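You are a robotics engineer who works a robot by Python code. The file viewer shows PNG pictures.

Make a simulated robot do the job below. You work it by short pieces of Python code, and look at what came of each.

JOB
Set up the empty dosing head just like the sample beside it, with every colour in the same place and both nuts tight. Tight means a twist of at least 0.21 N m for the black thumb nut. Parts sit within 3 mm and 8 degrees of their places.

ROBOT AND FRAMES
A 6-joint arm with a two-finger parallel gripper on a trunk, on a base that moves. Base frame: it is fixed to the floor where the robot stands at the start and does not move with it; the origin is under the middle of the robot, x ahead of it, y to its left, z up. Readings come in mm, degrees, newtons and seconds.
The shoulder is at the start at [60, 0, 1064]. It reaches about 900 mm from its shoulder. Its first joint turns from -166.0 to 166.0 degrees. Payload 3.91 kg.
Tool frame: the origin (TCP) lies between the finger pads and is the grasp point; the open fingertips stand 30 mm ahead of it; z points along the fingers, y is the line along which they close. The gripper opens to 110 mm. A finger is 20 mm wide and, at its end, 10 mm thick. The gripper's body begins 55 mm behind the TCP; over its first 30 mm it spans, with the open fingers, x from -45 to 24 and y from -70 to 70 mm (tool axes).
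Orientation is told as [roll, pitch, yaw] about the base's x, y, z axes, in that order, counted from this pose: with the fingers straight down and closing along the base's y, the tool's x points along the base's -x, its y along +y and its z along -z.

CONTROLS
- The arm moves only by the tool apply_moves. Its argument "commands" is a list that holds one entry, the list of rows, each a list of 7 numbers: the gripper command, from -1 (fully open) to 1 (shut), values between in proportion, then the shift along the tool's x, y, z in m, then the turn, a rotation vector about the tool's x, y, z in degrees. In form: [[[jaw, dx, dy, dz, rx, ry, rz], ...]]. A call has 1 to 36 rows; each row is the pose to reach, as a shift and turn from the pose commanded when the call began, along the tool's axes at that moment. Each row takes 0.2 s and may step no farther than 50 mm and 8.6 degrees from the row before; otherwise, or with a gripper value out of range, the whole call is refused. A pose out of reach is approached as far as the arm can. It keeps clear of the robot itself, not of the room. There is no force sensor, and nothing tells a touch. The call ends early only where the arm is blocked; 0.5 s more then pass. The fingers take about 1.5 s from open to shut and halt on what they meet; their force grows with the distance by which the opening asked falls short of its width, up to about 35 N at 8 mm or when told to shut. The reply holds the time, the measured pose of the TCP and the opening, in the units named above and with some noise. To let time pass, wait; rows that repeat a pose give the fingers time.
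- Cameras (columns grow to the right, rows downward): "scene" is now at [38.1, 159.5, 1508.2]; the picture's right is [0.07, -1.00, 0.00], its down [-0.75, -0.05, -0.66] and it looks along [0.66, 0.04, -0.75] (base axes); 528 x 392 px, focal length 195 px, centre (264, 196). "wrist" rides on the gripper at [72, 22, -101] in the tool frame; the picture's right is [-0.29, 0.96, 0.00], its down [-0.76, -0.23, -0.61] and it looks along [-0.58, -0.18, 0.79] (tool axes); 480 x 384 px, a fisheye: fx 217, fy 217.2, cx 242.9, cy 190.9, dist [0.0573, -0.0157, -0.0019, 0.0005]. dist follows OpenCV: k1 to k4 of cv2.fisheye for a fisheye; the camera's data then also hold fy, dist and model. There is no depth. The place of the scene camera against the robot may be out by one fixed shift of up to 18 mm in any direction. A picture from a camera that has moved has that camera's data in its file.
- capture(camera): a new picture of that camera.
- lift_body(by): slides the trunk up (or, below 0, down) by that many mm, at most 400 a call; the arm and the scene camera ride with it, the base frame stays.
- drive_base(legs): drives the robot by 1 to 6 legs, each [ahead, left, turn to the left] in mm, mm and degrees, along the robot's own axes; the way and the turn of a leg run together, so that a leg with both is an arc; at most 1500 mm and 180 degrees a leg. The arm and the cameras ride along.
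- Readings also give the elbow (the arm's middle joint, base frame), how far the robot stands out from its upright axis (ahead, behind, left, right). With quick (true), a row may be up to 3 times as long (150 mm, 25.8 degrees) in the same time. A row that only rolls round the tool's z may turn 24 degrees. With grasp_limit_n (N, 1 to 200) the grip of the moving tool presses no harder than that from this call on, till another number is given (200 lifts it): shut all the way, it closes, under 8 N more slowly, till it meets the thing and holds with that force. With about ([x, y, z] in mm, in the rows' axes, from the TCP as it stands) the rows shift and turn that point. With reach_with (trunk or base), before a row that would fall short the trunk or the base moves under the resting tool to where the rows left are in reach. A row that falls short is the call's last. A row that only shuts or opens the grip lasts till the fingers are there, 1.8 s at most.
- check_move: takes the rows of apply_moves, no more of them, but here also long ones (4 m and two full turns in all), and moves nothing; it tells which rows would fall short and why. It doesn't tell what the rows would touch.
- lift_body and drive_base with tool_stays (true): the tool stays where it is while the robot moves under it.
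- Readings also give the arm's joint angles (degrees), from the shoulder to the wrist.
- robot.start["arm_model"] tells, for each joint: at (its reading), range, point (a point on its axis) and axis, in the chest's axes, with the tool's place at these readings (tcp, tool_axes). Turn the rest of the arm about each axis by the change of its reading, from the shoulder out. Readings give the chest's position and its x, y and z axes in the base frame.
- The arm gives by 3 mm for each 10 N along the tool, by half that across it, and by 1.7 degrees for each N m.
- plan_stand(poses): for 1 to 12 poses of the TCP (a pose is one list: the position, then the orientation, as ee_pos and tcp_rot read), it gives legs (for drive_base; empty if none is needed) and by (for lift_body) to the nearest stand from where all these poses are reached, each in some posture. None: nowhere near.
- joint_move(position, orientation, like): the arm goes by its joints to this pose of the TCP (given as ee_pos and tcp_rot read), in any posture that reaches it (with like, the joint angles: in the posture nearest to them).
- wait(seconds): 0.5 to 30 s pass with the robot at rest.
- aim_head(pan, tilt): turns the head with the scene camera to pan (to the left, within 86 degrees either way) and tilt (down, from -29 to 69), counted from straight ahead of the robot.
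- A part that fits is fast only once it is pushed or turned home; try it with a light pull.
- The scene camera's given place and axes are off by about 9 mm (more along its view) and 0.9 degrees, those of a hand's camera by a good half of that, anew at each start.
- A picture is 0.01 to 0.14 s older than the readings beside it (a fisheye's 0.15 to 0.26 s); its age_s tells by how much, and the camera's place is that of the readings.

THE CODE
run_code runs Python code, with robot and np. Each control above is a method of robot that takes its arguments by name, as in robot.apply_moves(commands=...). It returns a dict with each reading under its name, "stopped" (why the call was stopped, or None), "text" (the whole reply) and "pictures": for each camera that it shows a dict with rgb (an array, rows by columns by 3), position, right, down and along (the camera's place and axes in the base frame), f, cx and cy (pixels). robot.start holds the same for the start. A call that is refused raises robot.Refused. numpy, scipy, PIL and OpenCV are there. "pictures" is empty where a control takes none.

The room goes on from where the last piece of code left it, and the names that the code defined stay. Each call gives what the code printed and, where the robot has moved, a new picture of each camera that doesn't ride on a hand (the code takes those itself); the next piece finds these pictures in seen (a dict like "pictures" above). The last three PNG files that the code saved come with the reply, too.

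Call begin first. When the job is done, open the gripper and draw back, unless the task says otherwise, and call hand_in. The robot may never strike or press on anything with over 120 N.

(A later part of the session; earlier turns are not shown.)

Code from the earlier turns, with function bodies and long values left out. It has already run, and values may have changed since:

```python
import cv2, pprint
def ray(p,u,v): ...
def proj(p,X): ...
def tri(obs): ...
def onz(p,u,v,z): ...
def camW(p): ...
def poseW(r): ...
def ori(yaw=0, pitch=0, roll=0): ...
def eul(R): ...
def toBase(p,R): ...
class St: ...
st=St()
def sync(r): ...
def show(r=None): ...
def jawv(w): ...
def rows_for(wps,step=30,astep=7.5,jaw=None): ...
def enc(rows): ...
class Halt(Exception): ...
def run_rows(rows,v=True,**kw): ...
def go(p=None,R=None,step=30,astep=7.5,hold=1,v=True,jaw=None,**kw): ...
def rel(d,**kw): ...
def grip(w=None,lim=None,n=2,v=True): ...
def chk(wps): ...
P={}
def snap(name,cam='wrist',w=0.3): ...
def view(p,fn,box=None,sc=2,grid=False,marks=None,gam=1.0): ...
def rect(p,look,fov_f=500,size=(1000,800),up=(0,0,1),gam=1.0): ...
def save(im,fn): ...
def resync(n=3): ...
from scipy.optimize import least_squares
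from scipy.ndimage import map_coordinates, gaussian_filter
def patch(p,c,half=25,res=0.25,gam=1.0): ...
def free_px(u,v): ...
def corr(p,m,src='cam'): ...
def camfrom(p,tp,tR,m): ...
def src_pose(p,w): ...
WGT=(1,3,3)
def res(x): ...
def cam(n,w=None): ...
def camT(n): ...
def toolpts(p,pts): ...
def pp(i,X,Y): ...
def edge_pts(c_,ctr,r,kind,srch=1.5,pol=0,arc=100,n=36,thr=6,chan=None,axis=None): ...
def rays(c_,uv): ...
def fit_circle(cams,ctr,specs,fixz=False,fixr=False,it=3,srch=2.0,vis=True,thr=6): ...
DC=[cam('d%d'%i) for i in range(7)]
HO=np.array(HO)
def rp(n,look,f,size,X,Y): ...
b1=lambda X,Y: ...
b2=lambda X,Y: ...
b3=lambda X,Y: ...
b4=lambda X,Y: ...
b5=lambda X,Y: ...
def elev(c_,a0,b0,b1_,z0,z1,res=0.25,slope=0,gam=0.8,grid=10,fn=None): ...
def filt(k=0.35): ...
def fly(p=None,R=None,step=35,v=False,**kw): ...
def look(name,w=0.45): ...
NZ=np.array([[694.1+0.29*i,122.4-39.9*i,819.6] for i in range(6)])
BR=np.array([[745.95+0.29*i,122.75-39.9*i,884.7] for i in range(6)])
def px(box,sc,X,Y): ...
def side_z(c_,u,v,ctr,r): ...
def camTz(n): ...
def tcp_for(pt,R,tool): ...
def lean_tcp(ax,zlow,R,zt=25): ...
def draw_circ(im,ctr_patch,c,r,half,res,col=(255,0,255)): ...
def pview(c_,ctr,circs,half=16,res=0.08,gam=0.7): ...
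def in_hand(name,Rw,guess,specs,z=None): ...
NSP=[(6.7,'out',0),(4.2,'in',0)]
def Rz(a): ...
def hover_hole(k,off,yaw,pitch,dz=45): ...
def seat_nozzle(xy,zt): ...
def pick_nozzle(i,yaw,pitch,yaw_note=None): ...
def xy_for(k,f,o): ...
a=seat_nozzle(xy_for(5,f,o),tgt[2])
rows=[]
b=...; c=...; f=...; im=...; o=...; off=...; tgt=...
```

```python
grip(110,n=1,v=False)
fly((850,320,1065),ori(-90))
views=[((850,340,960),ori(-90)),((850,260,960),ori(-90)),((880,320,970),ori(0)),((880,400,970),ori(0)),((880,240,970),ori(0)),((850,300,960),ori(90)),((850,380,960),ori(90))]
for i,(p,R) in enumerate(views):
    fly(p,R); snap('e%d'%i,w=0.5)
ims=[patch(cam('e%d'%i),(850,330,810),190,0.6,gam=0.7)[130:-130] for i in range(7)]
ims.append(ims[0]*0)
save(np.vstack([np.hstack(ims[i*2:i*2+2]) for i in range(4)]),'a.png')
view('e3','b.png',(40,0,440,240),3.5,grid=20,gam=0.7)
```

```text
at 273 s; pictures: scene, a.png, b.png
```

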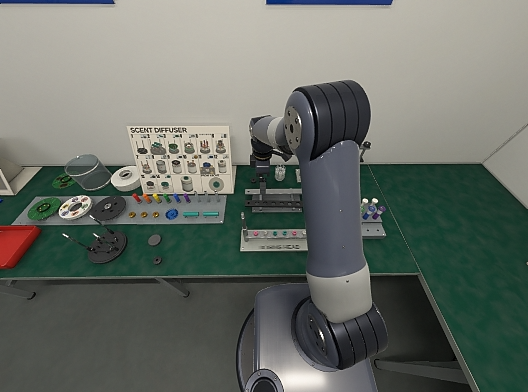

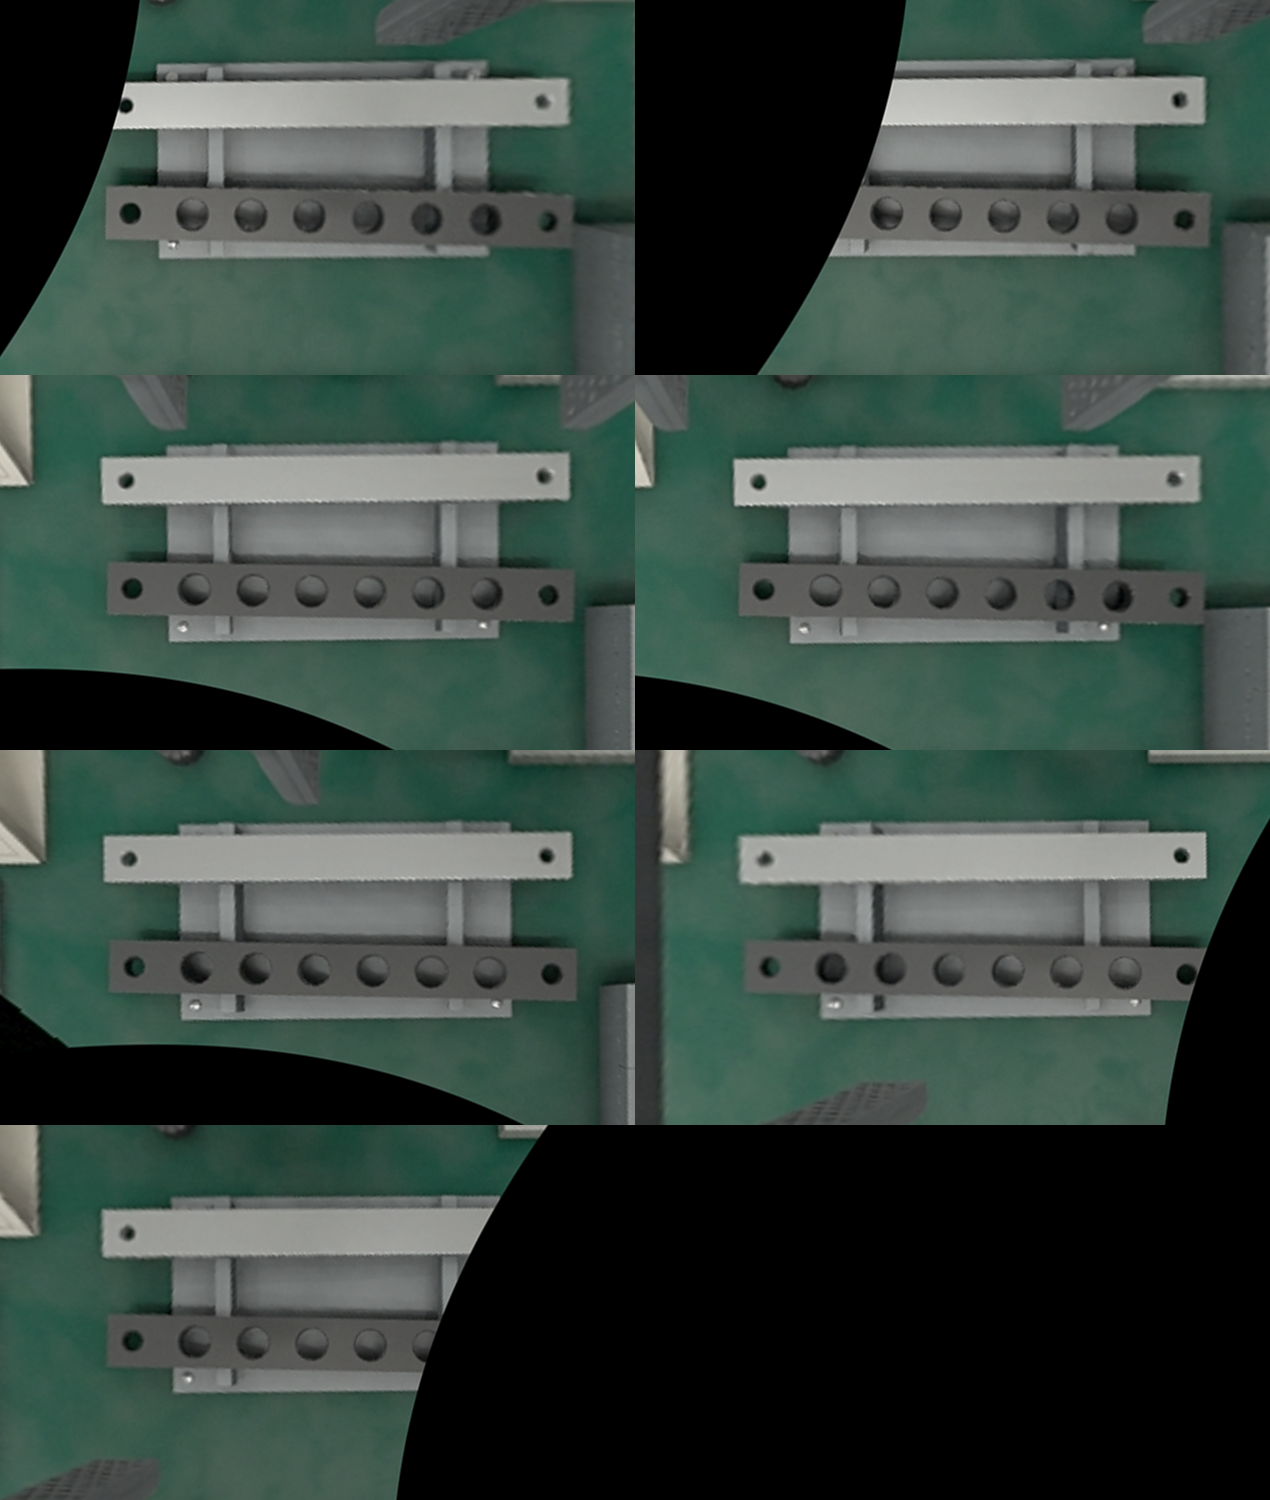

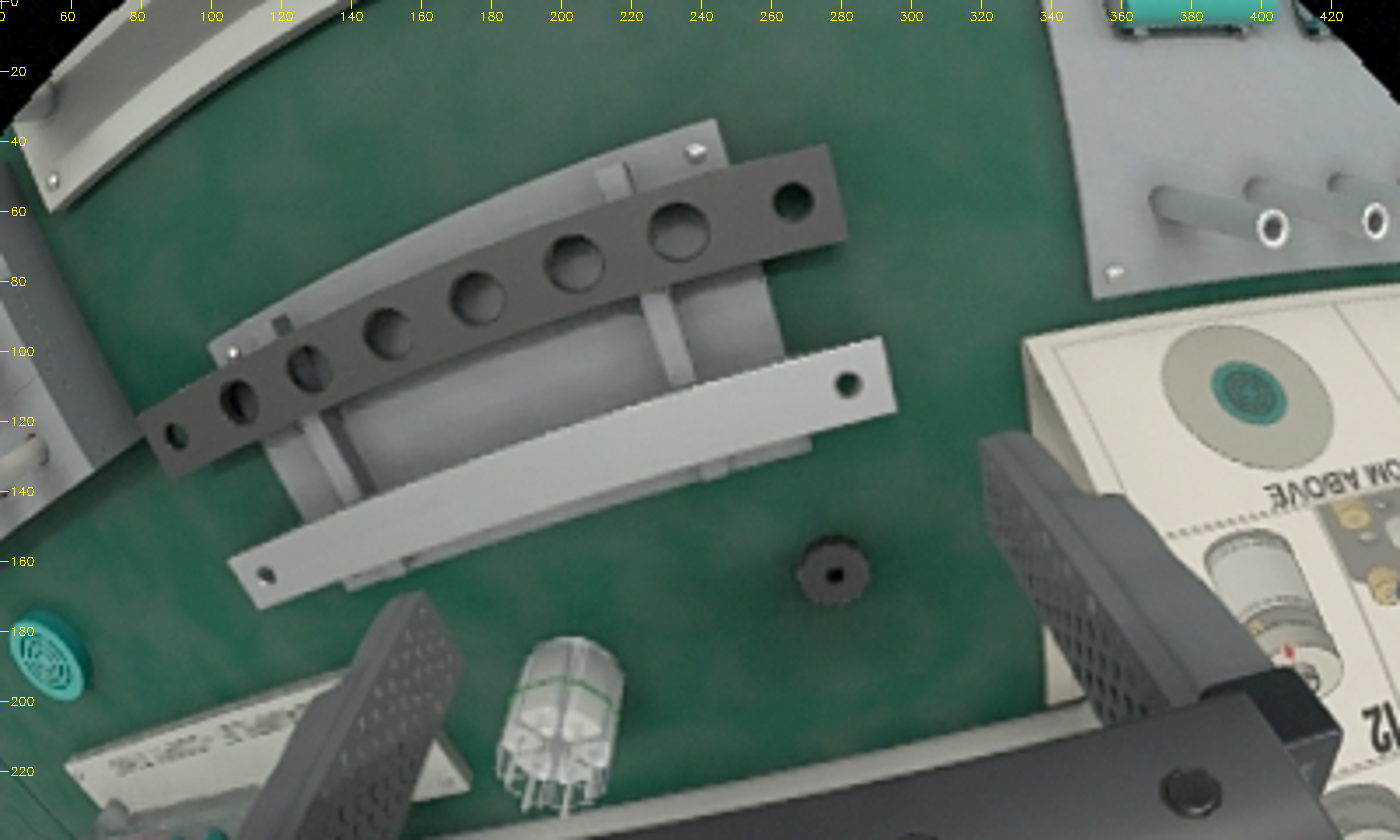

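```python
EC=[cam('e%d'%i) for i in range(7)]
def pe(i,X,Y):
    col=X-635*(i%2); row=Y-375*(i//2)
    W_=np.array([850-(row+130-317)*.6,330-(col-317)*.6,810]); c=EC[i]; return (c,*proj(c,W_))
BL=tri([pe(0,130,212),pe(2,131,589),pe(3,763,589),pe(4,134,966),pe(6,133,1341)]);BRr=tri([pe(0,547,221),pe(1,1184,219),pe(2,548,595),pe(4,552,974)]);print(BL,BRr)
GL=tri([pe(0,125,105),pe(2,126,480),pe(3,758,481),pe(4,128,858),pe(6,127,1233)]);GR=tri([pe(0,543,101),pe(1,1180,100),pe(2,544,476),pe(4,546,856),pe(5,1181,856)]);print(GL,GR)
print('corners',tri([pe(0,106,186),pe(2,107,561),pe(3,739,563),pe(4,109,940),pe(6,107,1315)]),tri([pe(0,106,238),pe(2,107,614),pe(3,739,615),pe(4,109,992),pe(6,107,1366)]))
print('rail',tri([pe(0,208,150),pe(2,214,525),pe(3,842,525),pe(4,221,905)]),'plate',tri([pe(0,159,258),pe(2,169,641),pe(3,791,643),pe(4,181,1020),pe(6,173,1393)]))
BH=[]
for k in range(8):
    t=[0,38,74,110,146,182,218,256][k]/256
    c0=BL[0]+(BRr[0]-BL[0])*t
    if 0<k<7: o=fit_circle(EC,c0,[(9.7,'all',0)],thr=2)
    else: o=fit_circle(EC,c0,[(6.5,'all',1)],thr=2)
    print(o);BH.append(o[0])
BH=np.array(BH)
GH=[]
for g in (GL,GR):
    o=fit_circle(EC,g[0],[(4.8,'all',1)]);print(o);GH.append(o[0])
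GH=np.array(GH)
print('nut',onz(EC[3],*px((40,0),3.5,835,575),795))
```

```text
(array([833.69, 443.5 , 804.42]), [0.7, 0.6, 0.7, 0.7, 0.9]) (array([829.31, 187.74, 804.7 ]), [0.7, 0.6, 1.3, 1.2])
(array([899.49, 446.25, 805.99]), [0.5, 1.0, 0.7, 0.7, 0.9]) (array([901.55, 191.37, 805.83]), [0.7, 1.2, 1.4, 1.5, 1.7])
corners (array([849.74, 457.91, 806.04]), [0.7, 1.5, 0.5, 1.0, 1.2]) (array([818.04, 457.99, 805.81]), [0.7, 0.9, 0.4, 1.0, 0.7])
rail (array([873.56, 394.33, 797.77]), [1.5, 1.5, 1.5, 1.7]) plate (array([800.07, 426.71, 784.28]), [0.4, 1.6, 0.3, 1.1, 1.3])
(array([833.36, 443.33, 804.95]), array([6.37]), 0.29, 220)
(array([832.44, 405.26, 805.87]), array([9.78]), 0.33, 220)
(array([831.78, 369.59, 805.54]), array([9.81]), 0.31, 254)
(array([831.08, 333.78, 805.06]), array([9.8]), 0.38, 253)
(array([830.55, 297.68, 804.95]), array([9.97]), 0.36, 250)
(array([830.25, 262.04, 804.88]), array([9.89]), 0.41, 233)
(array([829.77, 226.15, 804.98]), array([9.82]), 0.33, 217)
(array([828.87, 188.08, 804.6 ]), array([6.11]), 0.37, 204)
(array([899.06, 446.69, 804.9 ]), array([4.61]), 0.3, 198)
(array([901.8 , 190.77, 804.13]), array([4.26]), 0.46, 219)
nut [981.63 426.01 795.  ]
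at 273 s; pictures: none, as the robot has not moved
```

```python
fly([st.p[0],st.p[1],1065])
PT=np.array([[664.75,445.6,984.0],[666.05,189.7,984.0]])
L=[]
for k,(p,R) in enumerate([((665,445,1030),ori(90)),((665,445,1005),ori(90,-35)),((665,445,1030),ori(0)),((665,445,1030),ori(-90)),
    ((666,190,1030),ori(-90)),((666,190,1005),ori(-90,-35)),((666,190,1030),ori(0)),((666,190,1030),ori(90))]):
    if k==4: fly([665,445,1065]); fly([666,190,1065])
    fly(p,R); snap('h%d'%k,w=0.5)
    c=cam('h%d'%k); T=PT[k//4]
    L.append(rect(c,T-[0,0,15],1500,(380,560),gam=0.8)['rgb'])
save(np.vstack([np.hstack(L[:4]),np.hstack(L[4:])]),'a.png')
```

```text
at 297 s; pictures: scene, a.png
```

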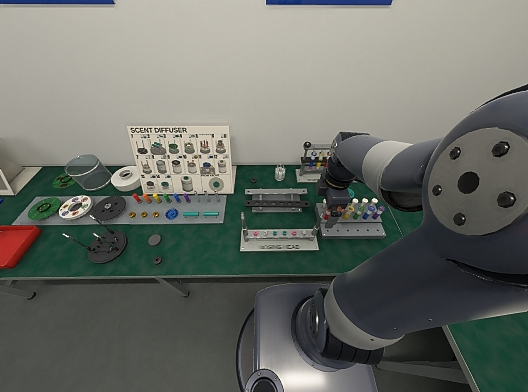

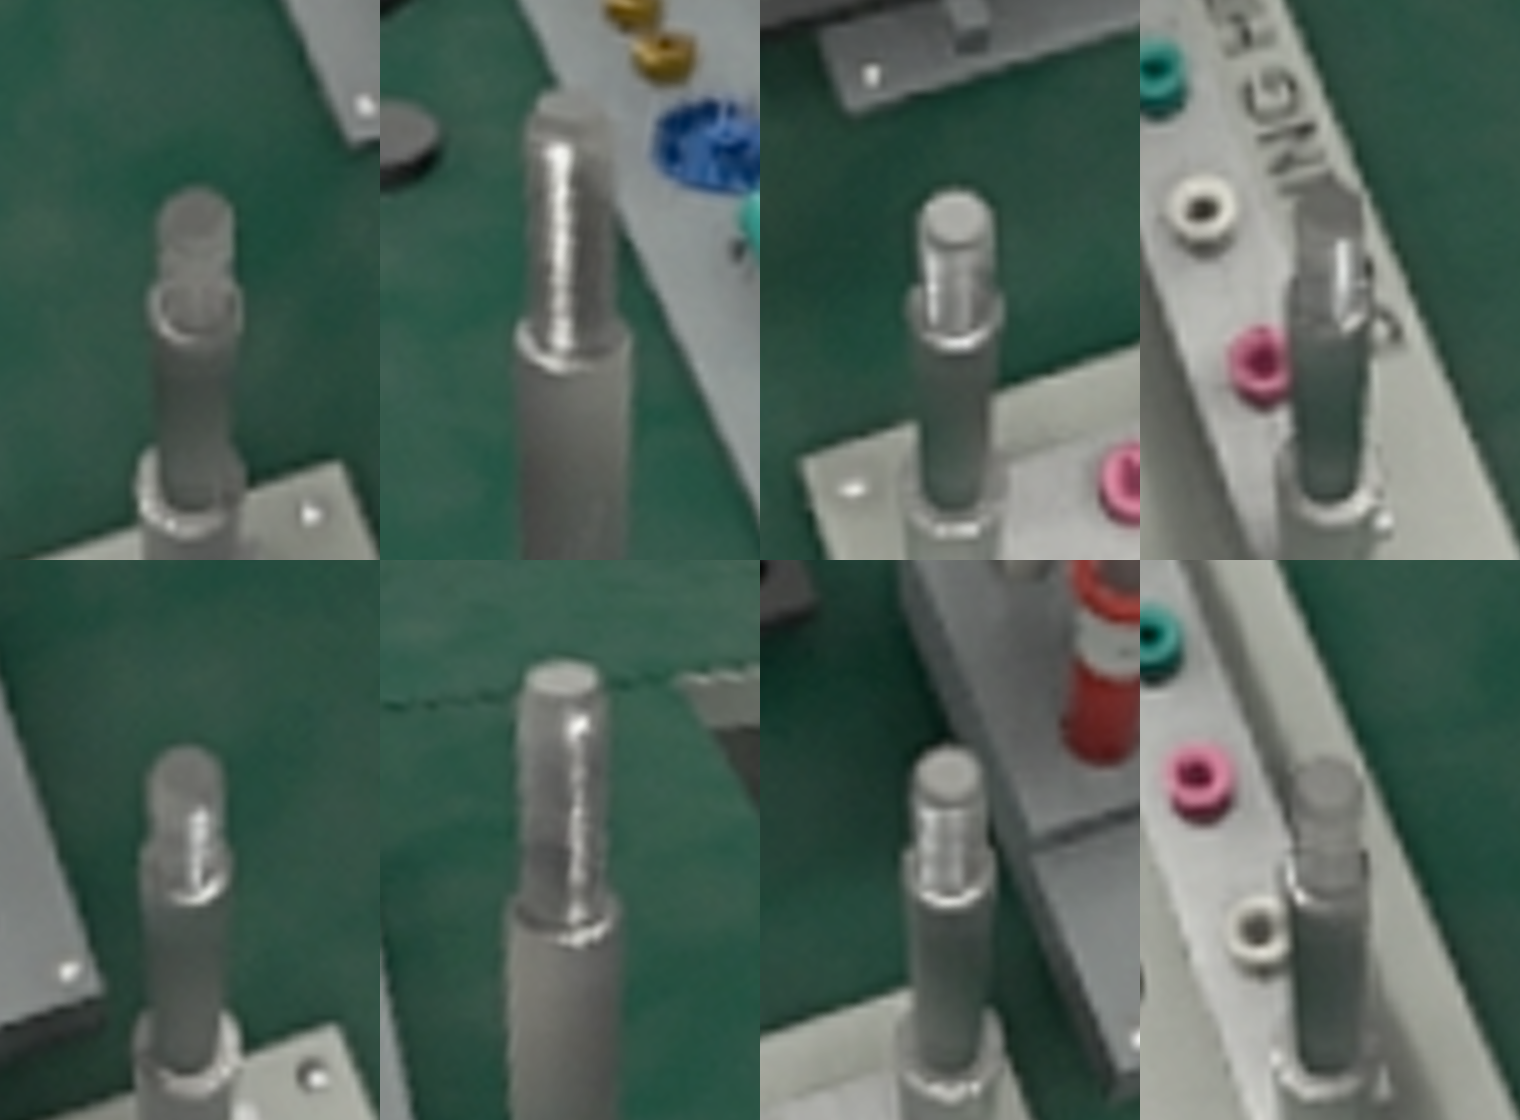

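```python
def rq(k,X,Y):
    c=cam('h%d'%k); v=rect(c,PT[k//4]-[0,0,15],1500,(4,4)); v['cx'],v['cy']=190,280
    o,d=ray(v,X,Y); return (c,*proj(c,o+d*100))
print(tri([rq(0,195,215),rq(1,188,108),rq(2,196,217),rq(3,189,205)]))
print(tri([rq(4,187,213),rq(5,182,119),rq(6,186,214),rq(7,188,225)]))
print(tri([rq(0,196,303),rq(1,193,342),rq(2,195,311),rq(3,187,300)]))
print(tri([rq(4,187,305),rq(5,184,355),rq(6,188,310),rq(7,187,313)]))
print(tri([rq(0,192,490),rq(2,194,495),rq(3,189,483)]))
print(tri([rq(4,188,490),rq(6,189,495),rq(7,186,495)]))
bc=(BH[0]+BH[7])/2; byaw=-np.degrees(np.arctan2(BH[0][0]-BH[7][0],BH[0][1]-BH[7][1])); print(bc,byaw)
fly([666,190,1065]); grip(50,n=1,v=False)
fly([bc[0],bc[1],1065],ori(90+byaw))
fly([bc[0],bc[1],865],v=True)
c=look('k0')
for k in (3,4,5): print(fit_circle([c],BH[k]*[1,1,0]+[0,0,805],[(9.8,'all',0)],fixz=True,fixr=True,vis=False,thr=2),BH[k])
view(c,'a.png',(100,0,400,240),4,gam=0.7,marks=list(BH))
```

```text
(array([664.55, 445.08, 986.53]), [0.6, 0.3, 0.6, 0.1])
(array([666.23, 189.36, 984.95]), [0.1, 0.5, 0.7, 0.8])
(array([664.8 , 445.26, 962.04]), [0.7, 0.2, 1.0, 0.3])
(array([666.12, 189.44, 960.43]), [0.5, 0.4, 0.5, 0.5])
(array([664.38, 445.08, 885.29]), [0.7, 0.9, 0.5])
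(array([665.7 , 189.38, 884.75]), [0.7, 0.6, 0.5])
[831.12 315.71 804.77] -1.0078492901947744
t 304.6 p [833.11 315.87 865.5 ] rpy [-0.1 -0.4 89.3] err [1.99 0.16 0.5 ] w 50.3 q [-10.8, 48.8, 0.0, 85.3, 0.4, 45.8, -78.9] 
(array([830.68, 333.33, 805.  ]), array([9.8]), 0.33, 39) [831.08 333.78 805.06]
(array([830.54, 296.55, 805.  ]), array([9.8]), 0.23, 40) [830.55 297.68 804.95]
(array([829.23, 261.53, 805.  ]), array([9.8]), 0.37, 39) [830.25 262.04 804.88]
at 305 s; pictures: scene, a.png
```

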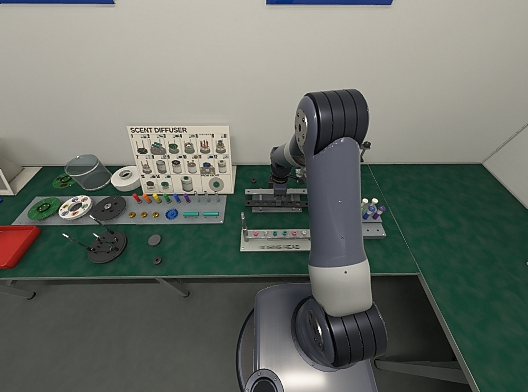

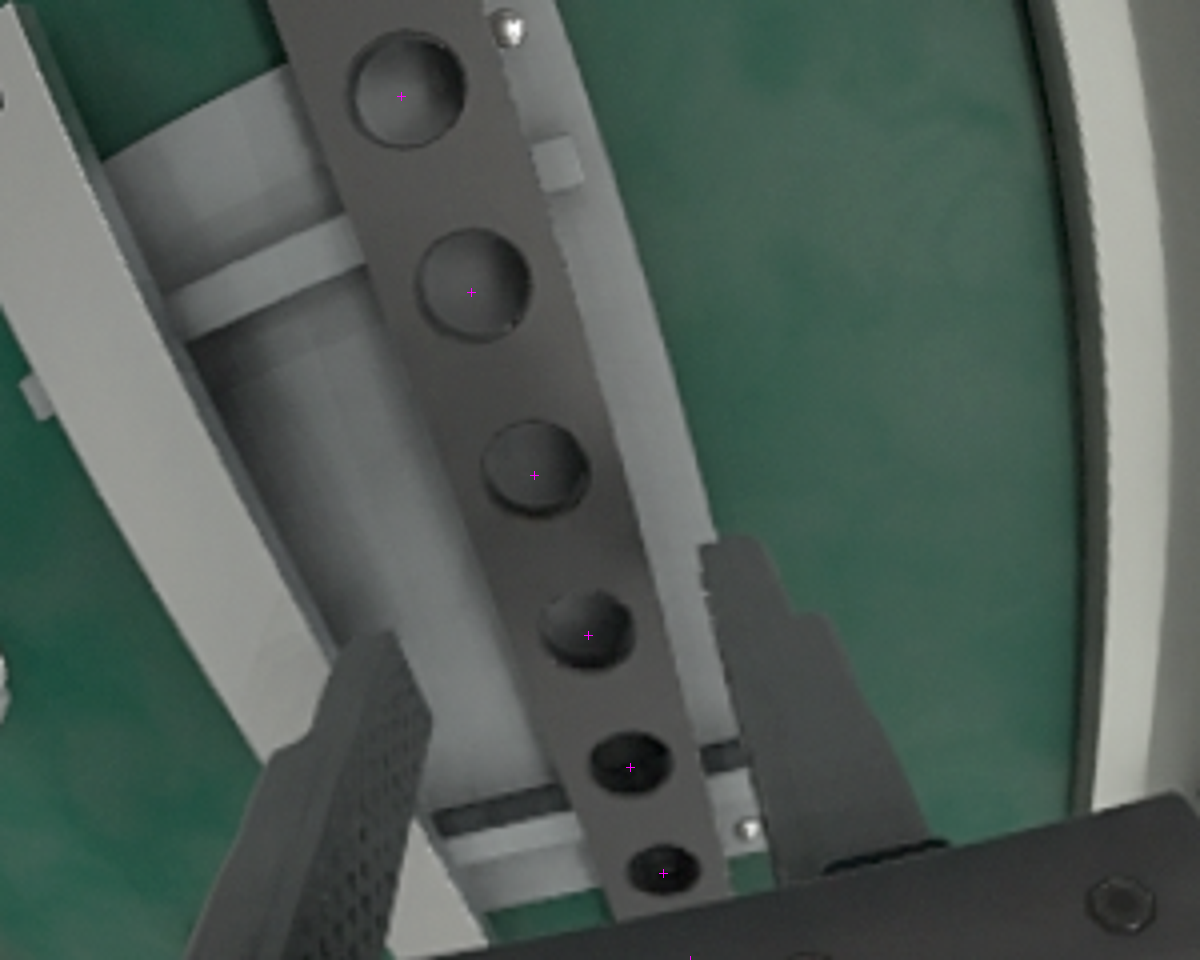

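```python
PT=np.array([[664.6,445.2,985.5],[666.1,189.4,985.5]])
go([830.6,315.3,822],step=8,hold=2)
look('k1')
grip(None,lim=35,n=1); st.r=robot.wait(seconds=0.5); show(); look('k2')
rel((0,0,20),step=4,hold=0,v=False); rel((0,0,60),step=15,hold=2); look('k3')
def bar_in_hand(name,zg=-17):
    c_=camTz(name); out=[]
    for x in (18,-18,-54):
        o=fit_circle([c_],(x,0.5,zg),[(9.8,'all',0)],fixz=True,fixr=True,vis=False,thr=2,it=4); print(o); out.append(o[0])
    return np.array(out),c_
for n in ('k1','k2','k3'): hb,c_=bar_in_hand(n)
im=patch(c_,(-25,0,-17),65,0.15,gam=0.6).copy()
for h in hb: draw_circ(im,(-25,0,-17),h,9.8,65,0.15)
save(np.hstack([im,cv2.resize(view('k3',None,(120,0,360,240),3,gam=0.7),(im.shape[0],im.shape[0]))]),'a.png')
```

```text
t 306.9 p [830.   316.51 822.  ] rpy [-0.1 -0.4 89.3] err [-0.6   1.21  0.  ] w 50.3 q [-10.9, 53.8, 0.0, 85.6, 0.4, 40.4, -78.9] 
t 307.7 p [829.54 316.72 822.3 ] rpy [ 0.  -0.3 89.3] err [-1.06  1.42  0.3 ] w 31.4 q [-11.0, 53.8, 0.0, 85.6, 0.4, 40.6, -78.8] 
t 308.2 p [829.54 316.72 822.3 ] rpy [ 0.  -0.3 89.3] err [-1.06  1.42  0.3 ] w 31.4 q [-11.0, 53.8, 0.0, 85.6, 0.4, 40.6, -78.8] 
t 311.0 p [830.17 316.65 903.  ] rpy [ 0.  -0.3 89.3] err [-0.43  1.35  1.  ] w 31.4 q [-10.9, 44.2, 0.0, 85.2, 0.3, 50.5, -78.7] 
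(array([ 18.09,  -0.5 , -17.  ]), array([9.8]), 0.23, 39)
(array([-18.6 ,  -0.27, -17.  ]), array([9.8]), 0.35, 40)
(array([-53.6 ,  -0.01, -17.  ]), array([9.8]), 0.2, 39)
(array([ 17.42,   0.61, -17.  ]), array([9.8]), 0.36, 40)
(array([-19.37,   0.53, -17.  ]), array([9.8]), 0.27, 39)
(array([-54.45,   0.92, -17.  ]), array([9.8]), 0.35, 40)
(array([ 17.35,   0.79, -17.  ]), array([9.8]), 0.51, 40)
(array([-19.37,   0.09, -17.  ]), array([9.8]), 0.73, 37)
(array([-54.47,  -0.  , -17.  ]), array([9.8]), 0.35, 39)
at 311 s; pictures: scene, a.png
```

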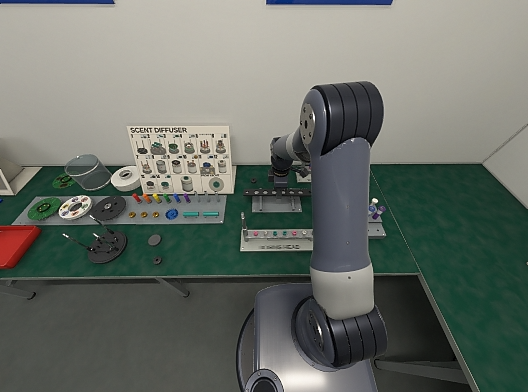

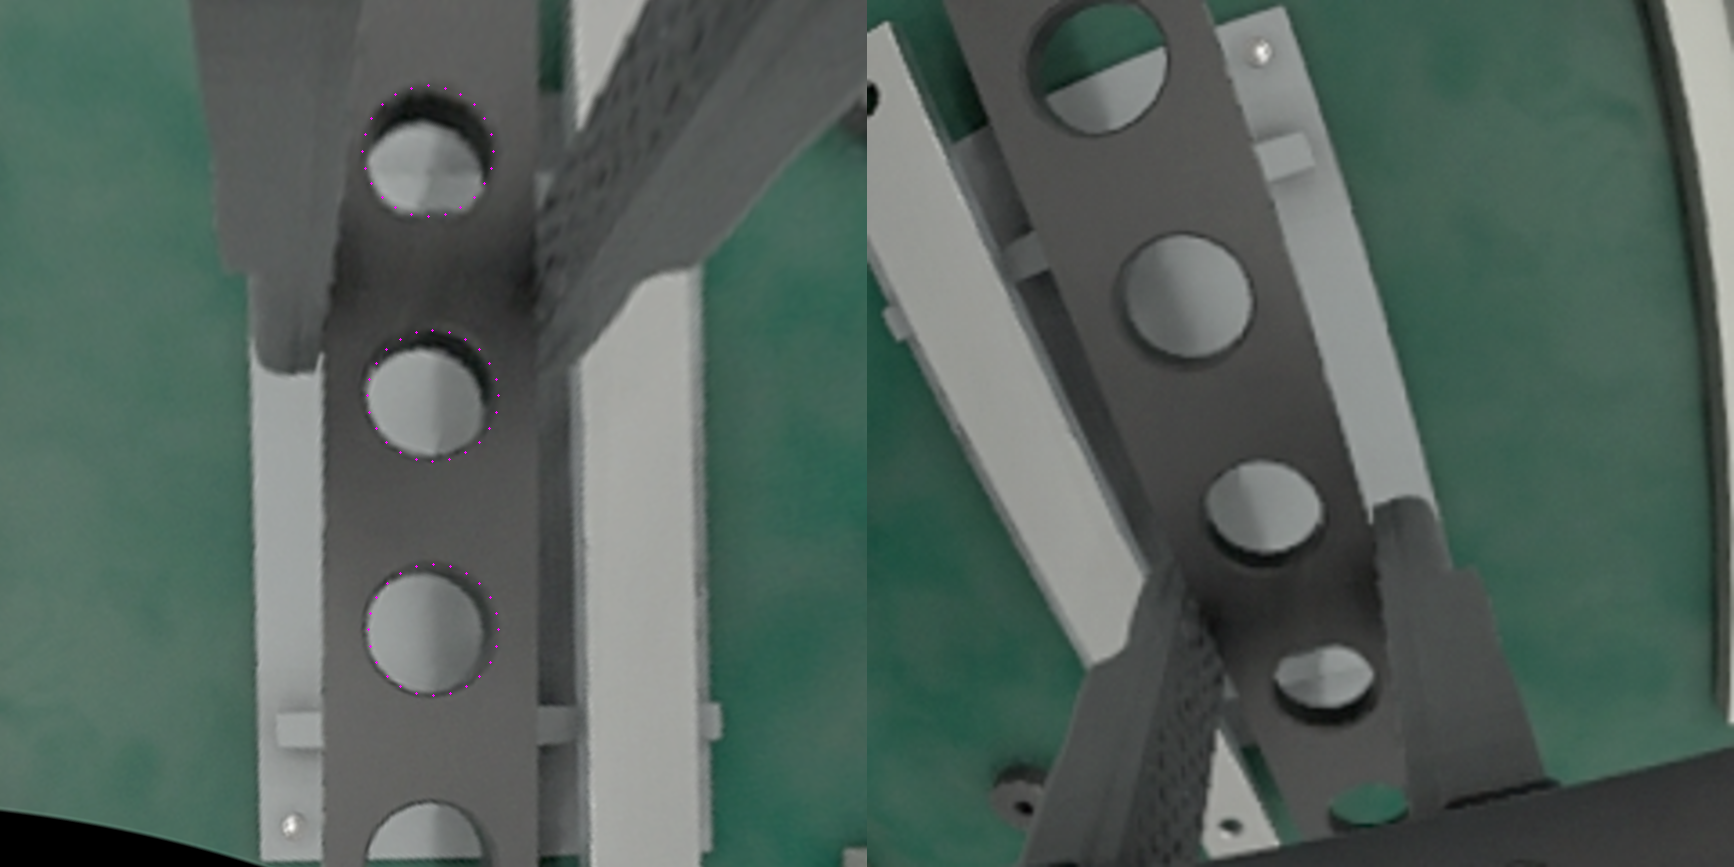

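```python
FY=0.335
fly([st.p[0],st.p[1],1060],step=20)
fly([688,318.2,1060],ori(90+FY),step=20)
fly([688,318.2,1022],step=10,v=True)
def line_edge(c_,p0,p1,nrm,n=30,srch=2.5,pol=0):
    im=c_['rgb'].astype(np.float32); ts=np.linspace(0,1,n); rs=np.arange(-srch,srch+.01,.1)
    B_=np.array(p0,float)+ts[:,None]*(np.array(p1,float)-p0); X=B_[:,None,:]+rs[None,:,None]*np.array(nrm,float)
    uv=proj(c_,X).astype(np.float32); S=gaussian_filter(cv2.remap(im,uv[...,0],uv[...,1],cv2.INTER_CUBIC),(0,2,0),mode='nearest')
    G=np.gradient(S,axis=1); g=np.linalg.norm(G,axis=-1) if pol==0 else pol*G.mean(-1); d=[]
    for i in range(n):
        j=np.argmax(g[i]); w=np.clip(g[i]-.7*g[i,j],0,None); w[np.abs(np.arange(len(rs))-j)>8]=0; d.append((w*rs).sum()/(w.sum()+1e-9))
    d=np.array(d); Lg=np.linalg.norm(np.array(p1,float)-p0)
    s_=least_squares(lambda x:x[0]+x[1]*(ts-.5)*Lg-d,[np.median(d),0],loss='cauchy',f_scale=0.15)
    return round(s_.x[0],2),round(np.degrees(s_.x[1]),2),round(np.median(np.abs(s_.fun)),2)
for n in ('k3',):
    print('far edge',line_edge(camTz(n),(-88,-15.5,-17),(-28,-15.5,-17),(0,1,0),srch=1.5),'near',line_edge(camTz(n),(-88,16.5,-17),(-28,16.5,-17),(0,1,0),srch=1.5))
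c=look('k4')
print('far edge',line_edge(camTz('k4'),(-88,-15.5,-17),(-28,-15.5,-17),(0,1,0),srch=1.5),'near',line_edge(camTz('k4'),(-88,16.5,-17),(-28,16.5,-17),(0,1,0),srch=1.5))
for k in range(6):
    o=fit_circle([c],[HO[k][0],HO[k][1],850.6],[(6.7,'out',0),(4.0,'in',1)],fixz=True,fixr=True,vis=False); print(k,o[0]-HO[k],o[2:])
print(eul(c['pose'][1]),c['pose'][0])
view(c,'a.png',(100,0,400,240),4,gam=0.7,marks=list(HO*[1,1,0]+[0,0,850.6]))
```

```text
t 316.6 p [ 687.37  317.92 1020.8 ] rpy [ 0.3 -0.2 90.2] err [-0.63 -0.28 -1.2 ] w 31.4 q [-15.8, 14.4, 0.0, 106.1, 0.2, 59.7, -74.8] 
far edge (np.float64(-0.15), np.float64(-0.07), np.float64(0.04)) near (np.float64(0.19), np.float64(-0.01), np.float64(0.05))
far edge (np.float64(-0.14), np.float64(-0.08), np.float64(0.07)) near (np.float64(0.72), np.float64(0.14), np.float64(0.06))
Traceback (most recent call last):
  File "code36", line 21, in <module>
    o=fit_circle([c],[HO[k][0],HO[k][1],850.6],[(6.7,'out',0),(4.0,'in',1)],fixz=True,fixr=True,vis=False); print(k,o[0]-HO[k],o[2:])
                                                                                                                    ~^^^
TypeError: 'NoneType' object is not subscriptable
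at 317 s; pictures: scene
```

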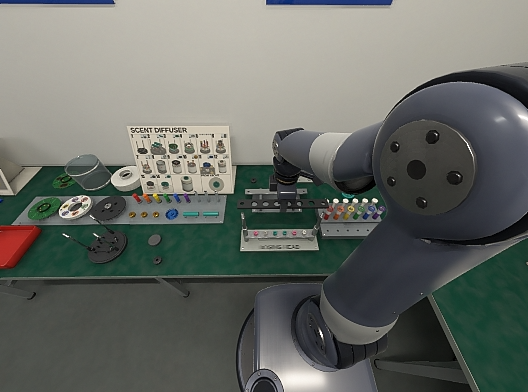

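```python
for k in range(6):
    o=fit_circle([c],[HO[k][0],HO[k][1],850.6],[(6.7,'out',0),(4.0,'in',1)],fixz=True,fixr=True,vis=False)
    if o: print(k,o[0]-HO[k],o[2:])
print(eul(c['pose'][1]),c['pose'][0])
print('plate edge',line_edge(c,(649.9,235,837.3),(649.3,340,837.3),(1,0,0)))
for i in (2,3,6): print('plate edge d',i,line_edge(DC[i],(649.9,235,837.3),(649.3,340,837.3),(1,0,0)))
view(c,'a.png',(100,0,400,240),4,gam=0.7,marks=list(HO*[1,1,0]+[0,0,850.6]))
```

```text
1 [-0.14 -0.03 12.75] (0.15, 57)
2 [-0.96  0.09 13.42] (0.12, 77)
3 [ 0.33  0.73 13.2 ] (0.12, 77)
4 [-0.42  1.14 13.32] (0.17, 77)
5 [ 0.09  0.33 12.92] (0.24, 68)
[ 0.24 -0.14 90.24] [ 687.78  318.1  1021.3 ]
plate edge (np.float64(1.87), np.float64(-0.05), np.float64(0.09))
plate edge d 2 (np.float64(2.18), np.float64(-0.06), np.float64(0.05))
plate edge d 3 (np.float64(2.06), np.float64(-0.05), np.float64(0.11))
plate edge d 6 (np.float64(1.73), np.float64(0.0), np.float64(0.12))
at 317 s; pictures: a.png
```

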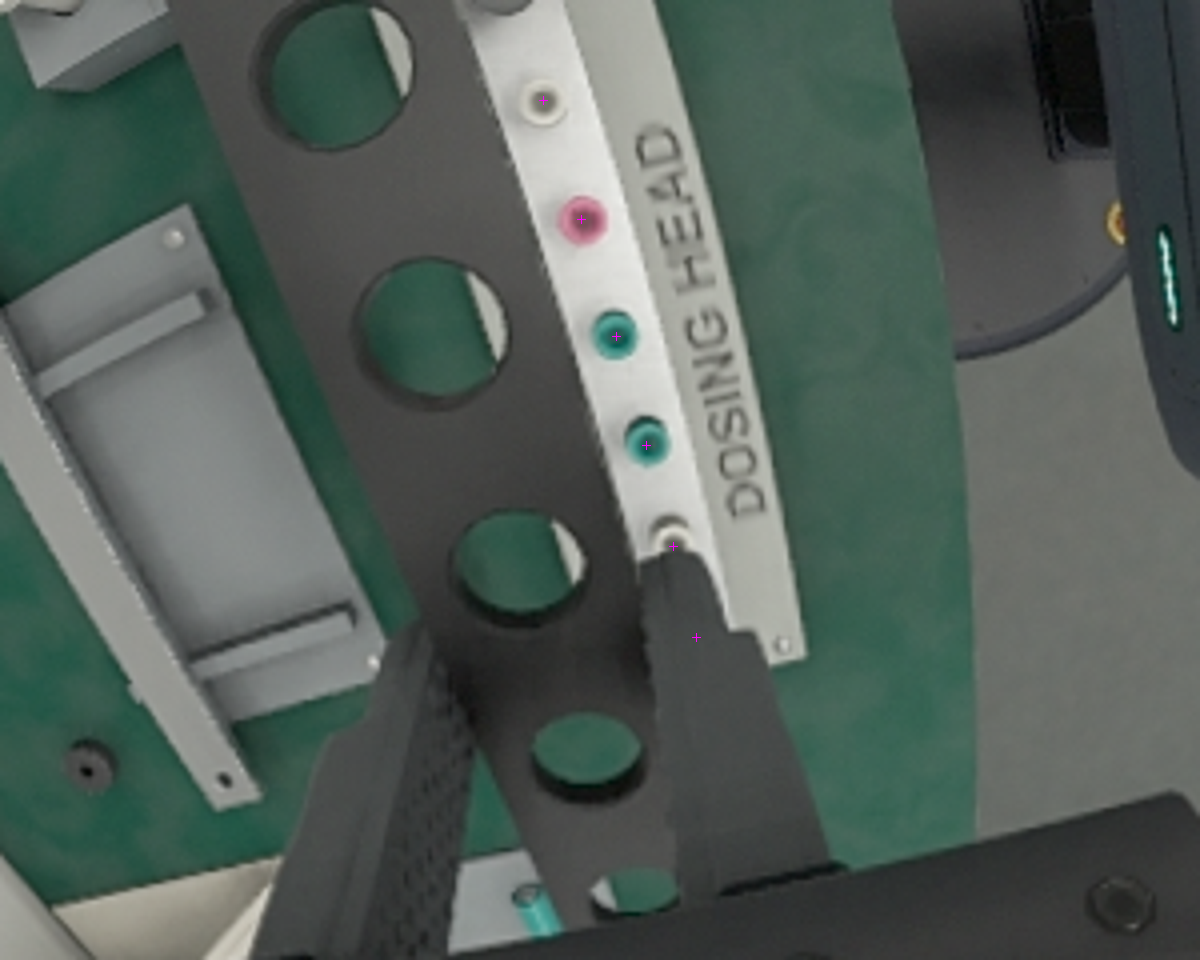

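```python
def holes_t(name,xs=(17.3,-19,-54.5),zg=-17,r=9.8):
    c_=camTz(name); return np.array([fit_circle([c_],(x,0.5,zg),[(r,'all',0)],fixz=True,fixr=True,vis=False,thr=2,it=3)[0][:2] for x in xs]).ravel()
RB=ori(90+FY+0.1)
go([665.7,318.6,1018],RB,step=6,hold=2); look('t'); print(holes_t('t'))
ims=[]
for z in (1006,992,983):
    r=go([665.7,318.6,z],step=3,hold=2); look('t'); h=holes_t('t'); print(h)
    ims.append(view('t',None,(150,0,330,240),2.5,gam=0.7))
    if poseW(r)[0][2]-z>2 or abs(h[0]-17.3)>1.2: print('touch?'); break
save(np.hstack(ims),'a.png')
```

```text
t 317.9 p [ 667.02  320.1  1020.2 ] rpy [ 0.3 -0.2 90.2] err [1.32 1.5  2.2 ] w 31.4 q [-17.1, 11.7, 0.0, 109.9, 0.2, 58.5, -73.4] 
[ 16.91   1.13 -19.13   0.12 -54.42  -0.05]
t 319.2 p [ 666.77  318.   1007.1 ] rpy [-0.3  0.3 90.2] err [ 1.07 -0.6   1.1 ] w 31.4 q [-17.5, 12.9, 0.0, 111.1, -0.5, 55.8, -72.6] 
[ 16.91   1.08 -18.9    0.11 -54.11   0.07]
t 320.7 p [666.24 319.93 992.5 ] rpy [-0.2  0.3 90.2] err [0.54 1.33 0.5 ] w 31.4 q [-17.5, 14.5, 0.0, 112.2, -0.5, 53.1, -72.6] 
[ 16.87   1.08 -18.85   0.16 -54.16   0.01]
t 321.9 p [666.02 318.14 982.9 ] rpy [-0.1  0.1 90.5] err [ 0.32 -0.46 -0.1 ] w 31.4 q [-17.1, 15.7, 0.0, 112.9, -0.1, 51.2, -73.4] 
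[ 16.9    1.07 -19.03   0.11 -54.34  -0.02]
at 322 s; pictures: scene, a.png
```

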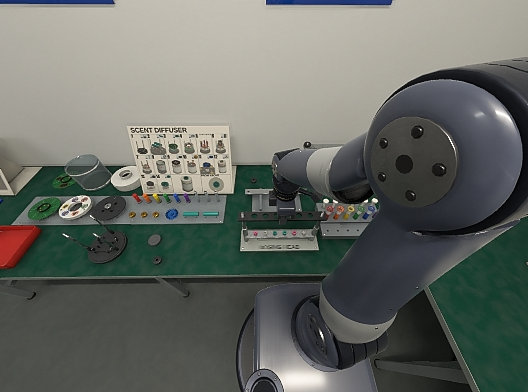

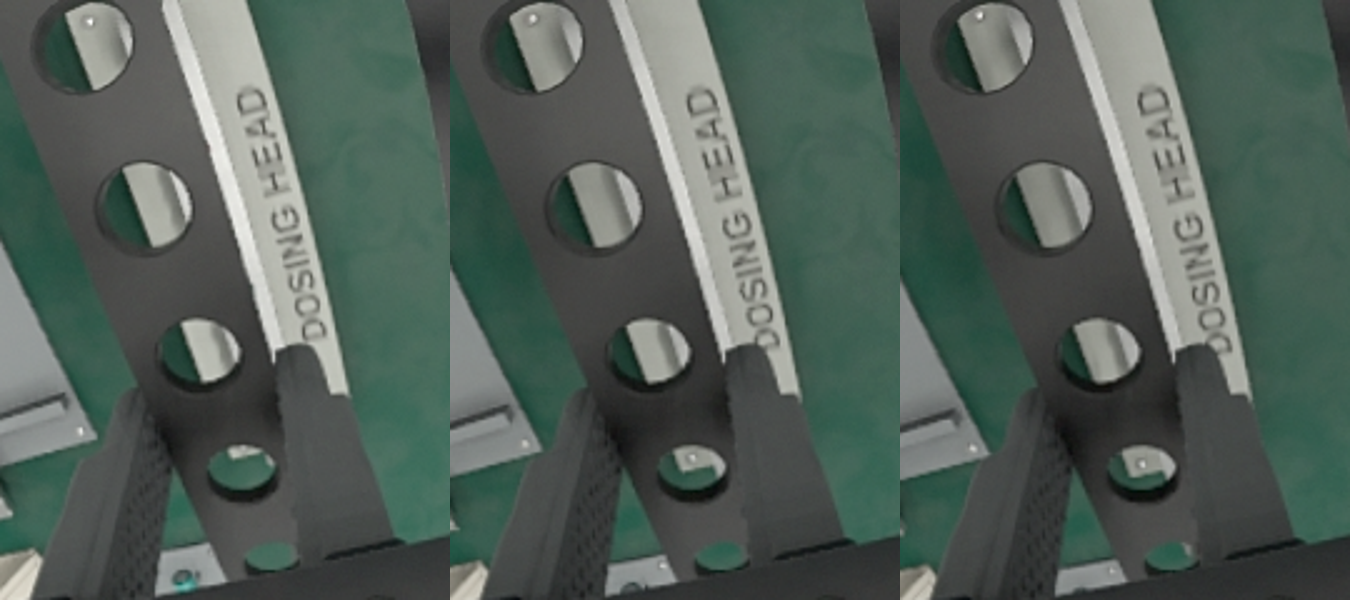

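```python
ims=[]
for z in (975,950,922,916,912,909,907):
    r=go([665.7,318.6,z],step=4,hold=2); look('t',0.3); h=holes_t('t'); print(h)
    if poseW(r)[0][2]-z>2.2 or abs(h[0]-17)>1.2: print('touch?'); break
view('t','a.png',(150,0,330,240),3,gam=0.7)
```

```text
t 322.8 p [665.92 319.55 975.5 ] rpy [-0.1  0.  90.5] err [0.22 0.95 0.5 ] w 31.4 q [-17.1, 16.7, 0.0, 113.4, -0.1, 49.6, -73.4] 
[ 16.89   1.12 -19.12   0.07 -54.33  -0.02]
t 324.7 p [665.52 318.54 950.6 ] rpy [-0.1  0.1 90.5] err [-0.18 -0.06  0.6 ] w 31.4 q [-17.1, 20.3, 0.0, 114.9, -0.1, 44.6, -73.4] 
[ 16.87   1.12 -19.22  -0.03 -54.3   -0.  ]
t 326.6 p [664.98 317.3  921.6 ] rpy [-0.1  0.1 90.5] err [-0.72 -1.3  -0.4 ] w 31.4 q [-17.1, 24.6, 0.0, 116.2, -0.2, 39.0, -73.3] 
[ 16.83   1.   -18.46   0.38 -54.33  -0.06]
t 327.5 p [665.79 318.7  916.8 ] rpy [-0.1  0.  90.5] err [0.09 0.1  0.8 ] w 31.4 q [-17.1, 25.5, 0.0, 116.4, -0.1, 37.8, -73.4] 
[ 16.84   1.06 -18.49   0.37 -55.02   0.18]
t 328.2 p [666.51 317.33 914.2 ] rpy [-0.1  0.1 90.5] err [ 0.81 -1.27  2.2 ] w 31.4 q [-17.1, 25.9, 0.0, 116.4, -0.2, 37.5, -73.3] 
[ 16.83   1.04 -18.47   0.4  -54.97   0.15]
touch?
at 328 s; pictures: scene, a.png
```

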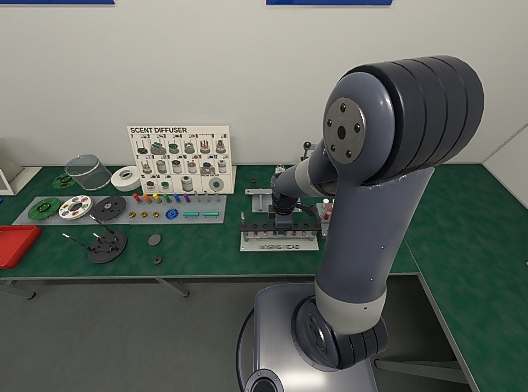

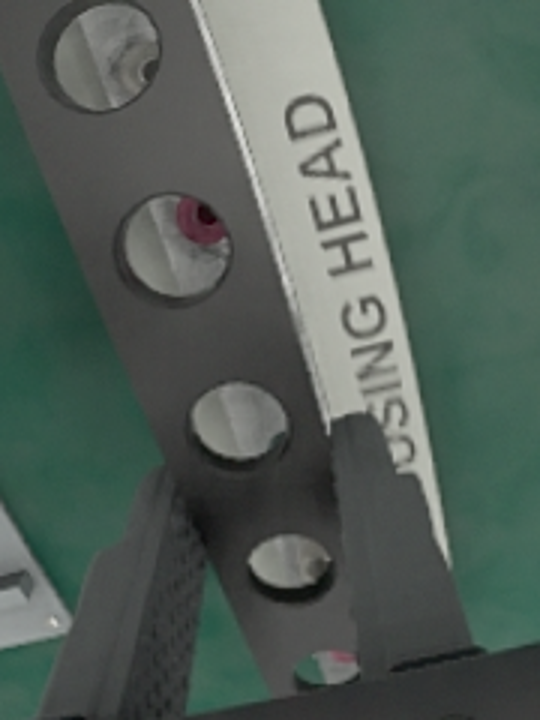

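```python
r=go([665.7,318.6,910.5],step=2,hold=2)
go([665.7,318.6,914],hold=1); grip(50,n=1)
go([665.7,318.6,1000],step=15,hold=2); filt(); snap('m0')
fly([665.7,318.6,1060]); fly([690,380,1060],ori(45)); snap('m1')
fly([690,318,1060],ori(0)); snap('m2'); fly([690,250,1060],ori(0)); snap('m3')
MC=[cam('m%d'%i) for i in range(4)]
GB=[]
for k in range(6):
    o=fit_circle(MC,[HO[k][0],HO[k][1],897],[(9.8,'all',0)],thr=2,fixz=True,fixr=True); print(o,o[0]-HO[k]); GB.append(o[0])
view('m2','a.png',(80,0,400,200),4,gam=0.8)
```

```text
t 328.9 p [666.51 317.33 914.2 ] rpy [-0.1  0.1 90.5] err [ 0.81 -1.27  3.7 ] w 31.4 q [-17.1, 26.0, 0.0, 116.3, -0.2, 37.6, -73.2] 
t 329.4 p [666.51 317.33 914.3 ] rpy [-0.1  0.1 90.5] err [ 0.81 -1.27  0.3 ] w 31.4 q [-17.2, 25.8, 0.0, 116.4, -0.3, 37.6, -73.2] 
t 330.2 p [666.94 319.06 915.1 ] rpy [-0.1  0.2 90.5] err [1.24 0.46 1.1 ] w 50.4 q [-17.2, 26.0, 0.0, 116.3, -0.3, 37.5, -73.1] 
t 332.5 p [665.46 317.91 999.3 ] rpy [-0.1  0.2 90.5] err [-0.24 -0.69 -0.7 ] w 50.4 q [-17.3, 13.8, 0.0, 111.7, -0.2, 54.4, -73.1] 
(array([664.36, 406.75, 897.  ]), array([9.8]), 0.38, 141) [-0.61 -1.32 59.98]
(array([664.97, 371.07, 897.  ]), array([9.8]), 0.44, 144) [-0.16 -0.58 59.15]
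(array([665.55, 335.39, 897.  ]), array([9.8]), 0.37, 143) [ 0.24 -0.11 59.82]
(array([665.43, 299.85, 897.  ]), array([9.8]), 0.44, 139) [-0.05  0.4  59.6 ]
(array([666.35, 264.07, 897.  ]), array([9.8]), 0.46, 143) [ 0.62  0.87 59.72]
(array([666.46, 228.67, 897.  ]), array([9.8]), 0.38, 144) [ 0.41  1.54 59.32]
at 338 s; pictures: scene, a.png
```

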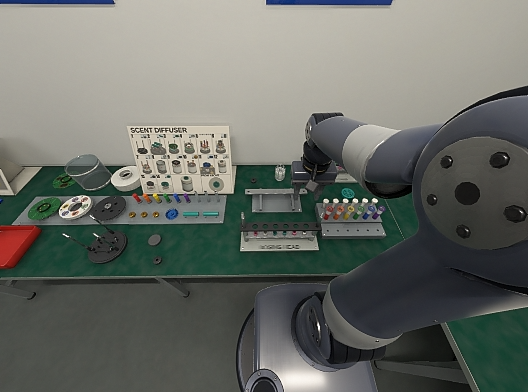

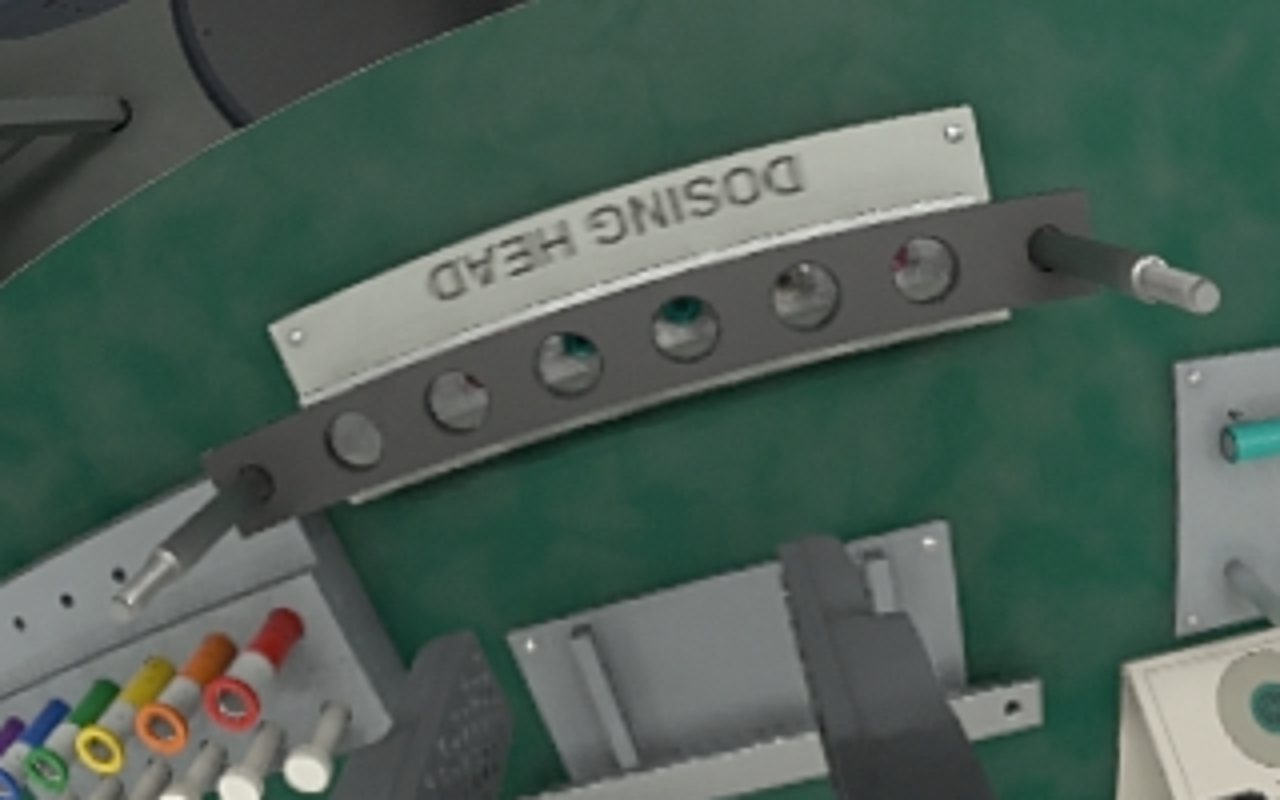

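```python
HC=np.array([[665.4-0.0058*(90-36*k),317.5+(90-36*k)] for k in range(6)])
R90=ori(90+FY)
BSP=[(12,'out',0),(7.8,'in',0)]
def pick_barrel(i,lim=20):
    fly([st.p[0],st.p[1],max(st.p[2],1060)],step=30)
    grip(36,n=1,v=False)
    fly([BR[i][0],BR[i][1],1060],R90)
    fly([BR[i][0],BR[i][1],930],step=25)
    c=look('t'); f=fit_circle([c],BR[i],BSP,fixz=True,fixr=True,vis=False); print('barrel',f,BR[i])
    xy=BR[i][:2]+0.7*(f[0][:2]-BR[i][:2]); assert np.linalg.norm(xy-BR[i][:2])<2
    go([xy[0]+0.5,xy[1],902.7],step=7,hold=2); look('t0',0.3)
    grip(None,lim=lim,n=1,v=False); st.r=robot.wait(seconds=0.5); show(); look('t1',0.1)
    rel((0,0,25),step=5,hold=0,v=False); rel((0,0,60),step=15,hold=2); look('t2')
    for n in ('t0','t1','t2'): print(n,fit_circle([camTz(n)],(0,0.5,-18),BSP,fixz=True,fixr=True,vis=False))
    return np.hstack([view(camTz(x),None,(190,90,290,210),5,gam=0.7,marks=[(0,.5,-18),(0,.5,-94),(-9,.5,-94),(0,.5,-103)]) for x in ('t0','t1','t2')])
save(pick_barrel(4),'a.png')
```

```text
barrel (array([746.78, -38.68, 884.7 ]), array([12. ,  7.8]), 0.21, 77) [747.11 -36.85 884.7 ]
t 346.7 p [748.48 -36.42 905.3 ] rpy [ 0.1  0.1 90.4] err [1.1  1.71 2.6 ] w 36.4 q [34.4, 43.2, 0.0, 87.0, -0.1, 49.8, -124.9] 
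t 348.6 p [748.62 -36.6  905.3 ] rpy [ 0.4 -0.1 90.3] err [1.25 1.53 2.6 ] w 23.0 q [34.4, 43.3, 0.0, 86.9, -0.1, 50.0, -124.9] 
t 351.3 p [746.28 -37.11 988.2 ] rpy [ 0.3 -0.1 90.3] err [-1.1   1.02  0.5 ] w 23.0 q [34.5, 34.9, 0.0, 83.3, 0.0, 61.9, -125.0] 
t0 (array([ -0.71,  -0.03, -18.  ]), array([12. ,  7.8]), 0.14, 77)
t1 (array([ -0.33,   0.51, -18.  ]), array([12. ,  7.8]), 0.23, 72)
t2 (array([ -0.02,   0.73, -18.  ]), array([12. ,  7.8]), 0.41, 68)
at 351 s; pictures: scene, a.png
```

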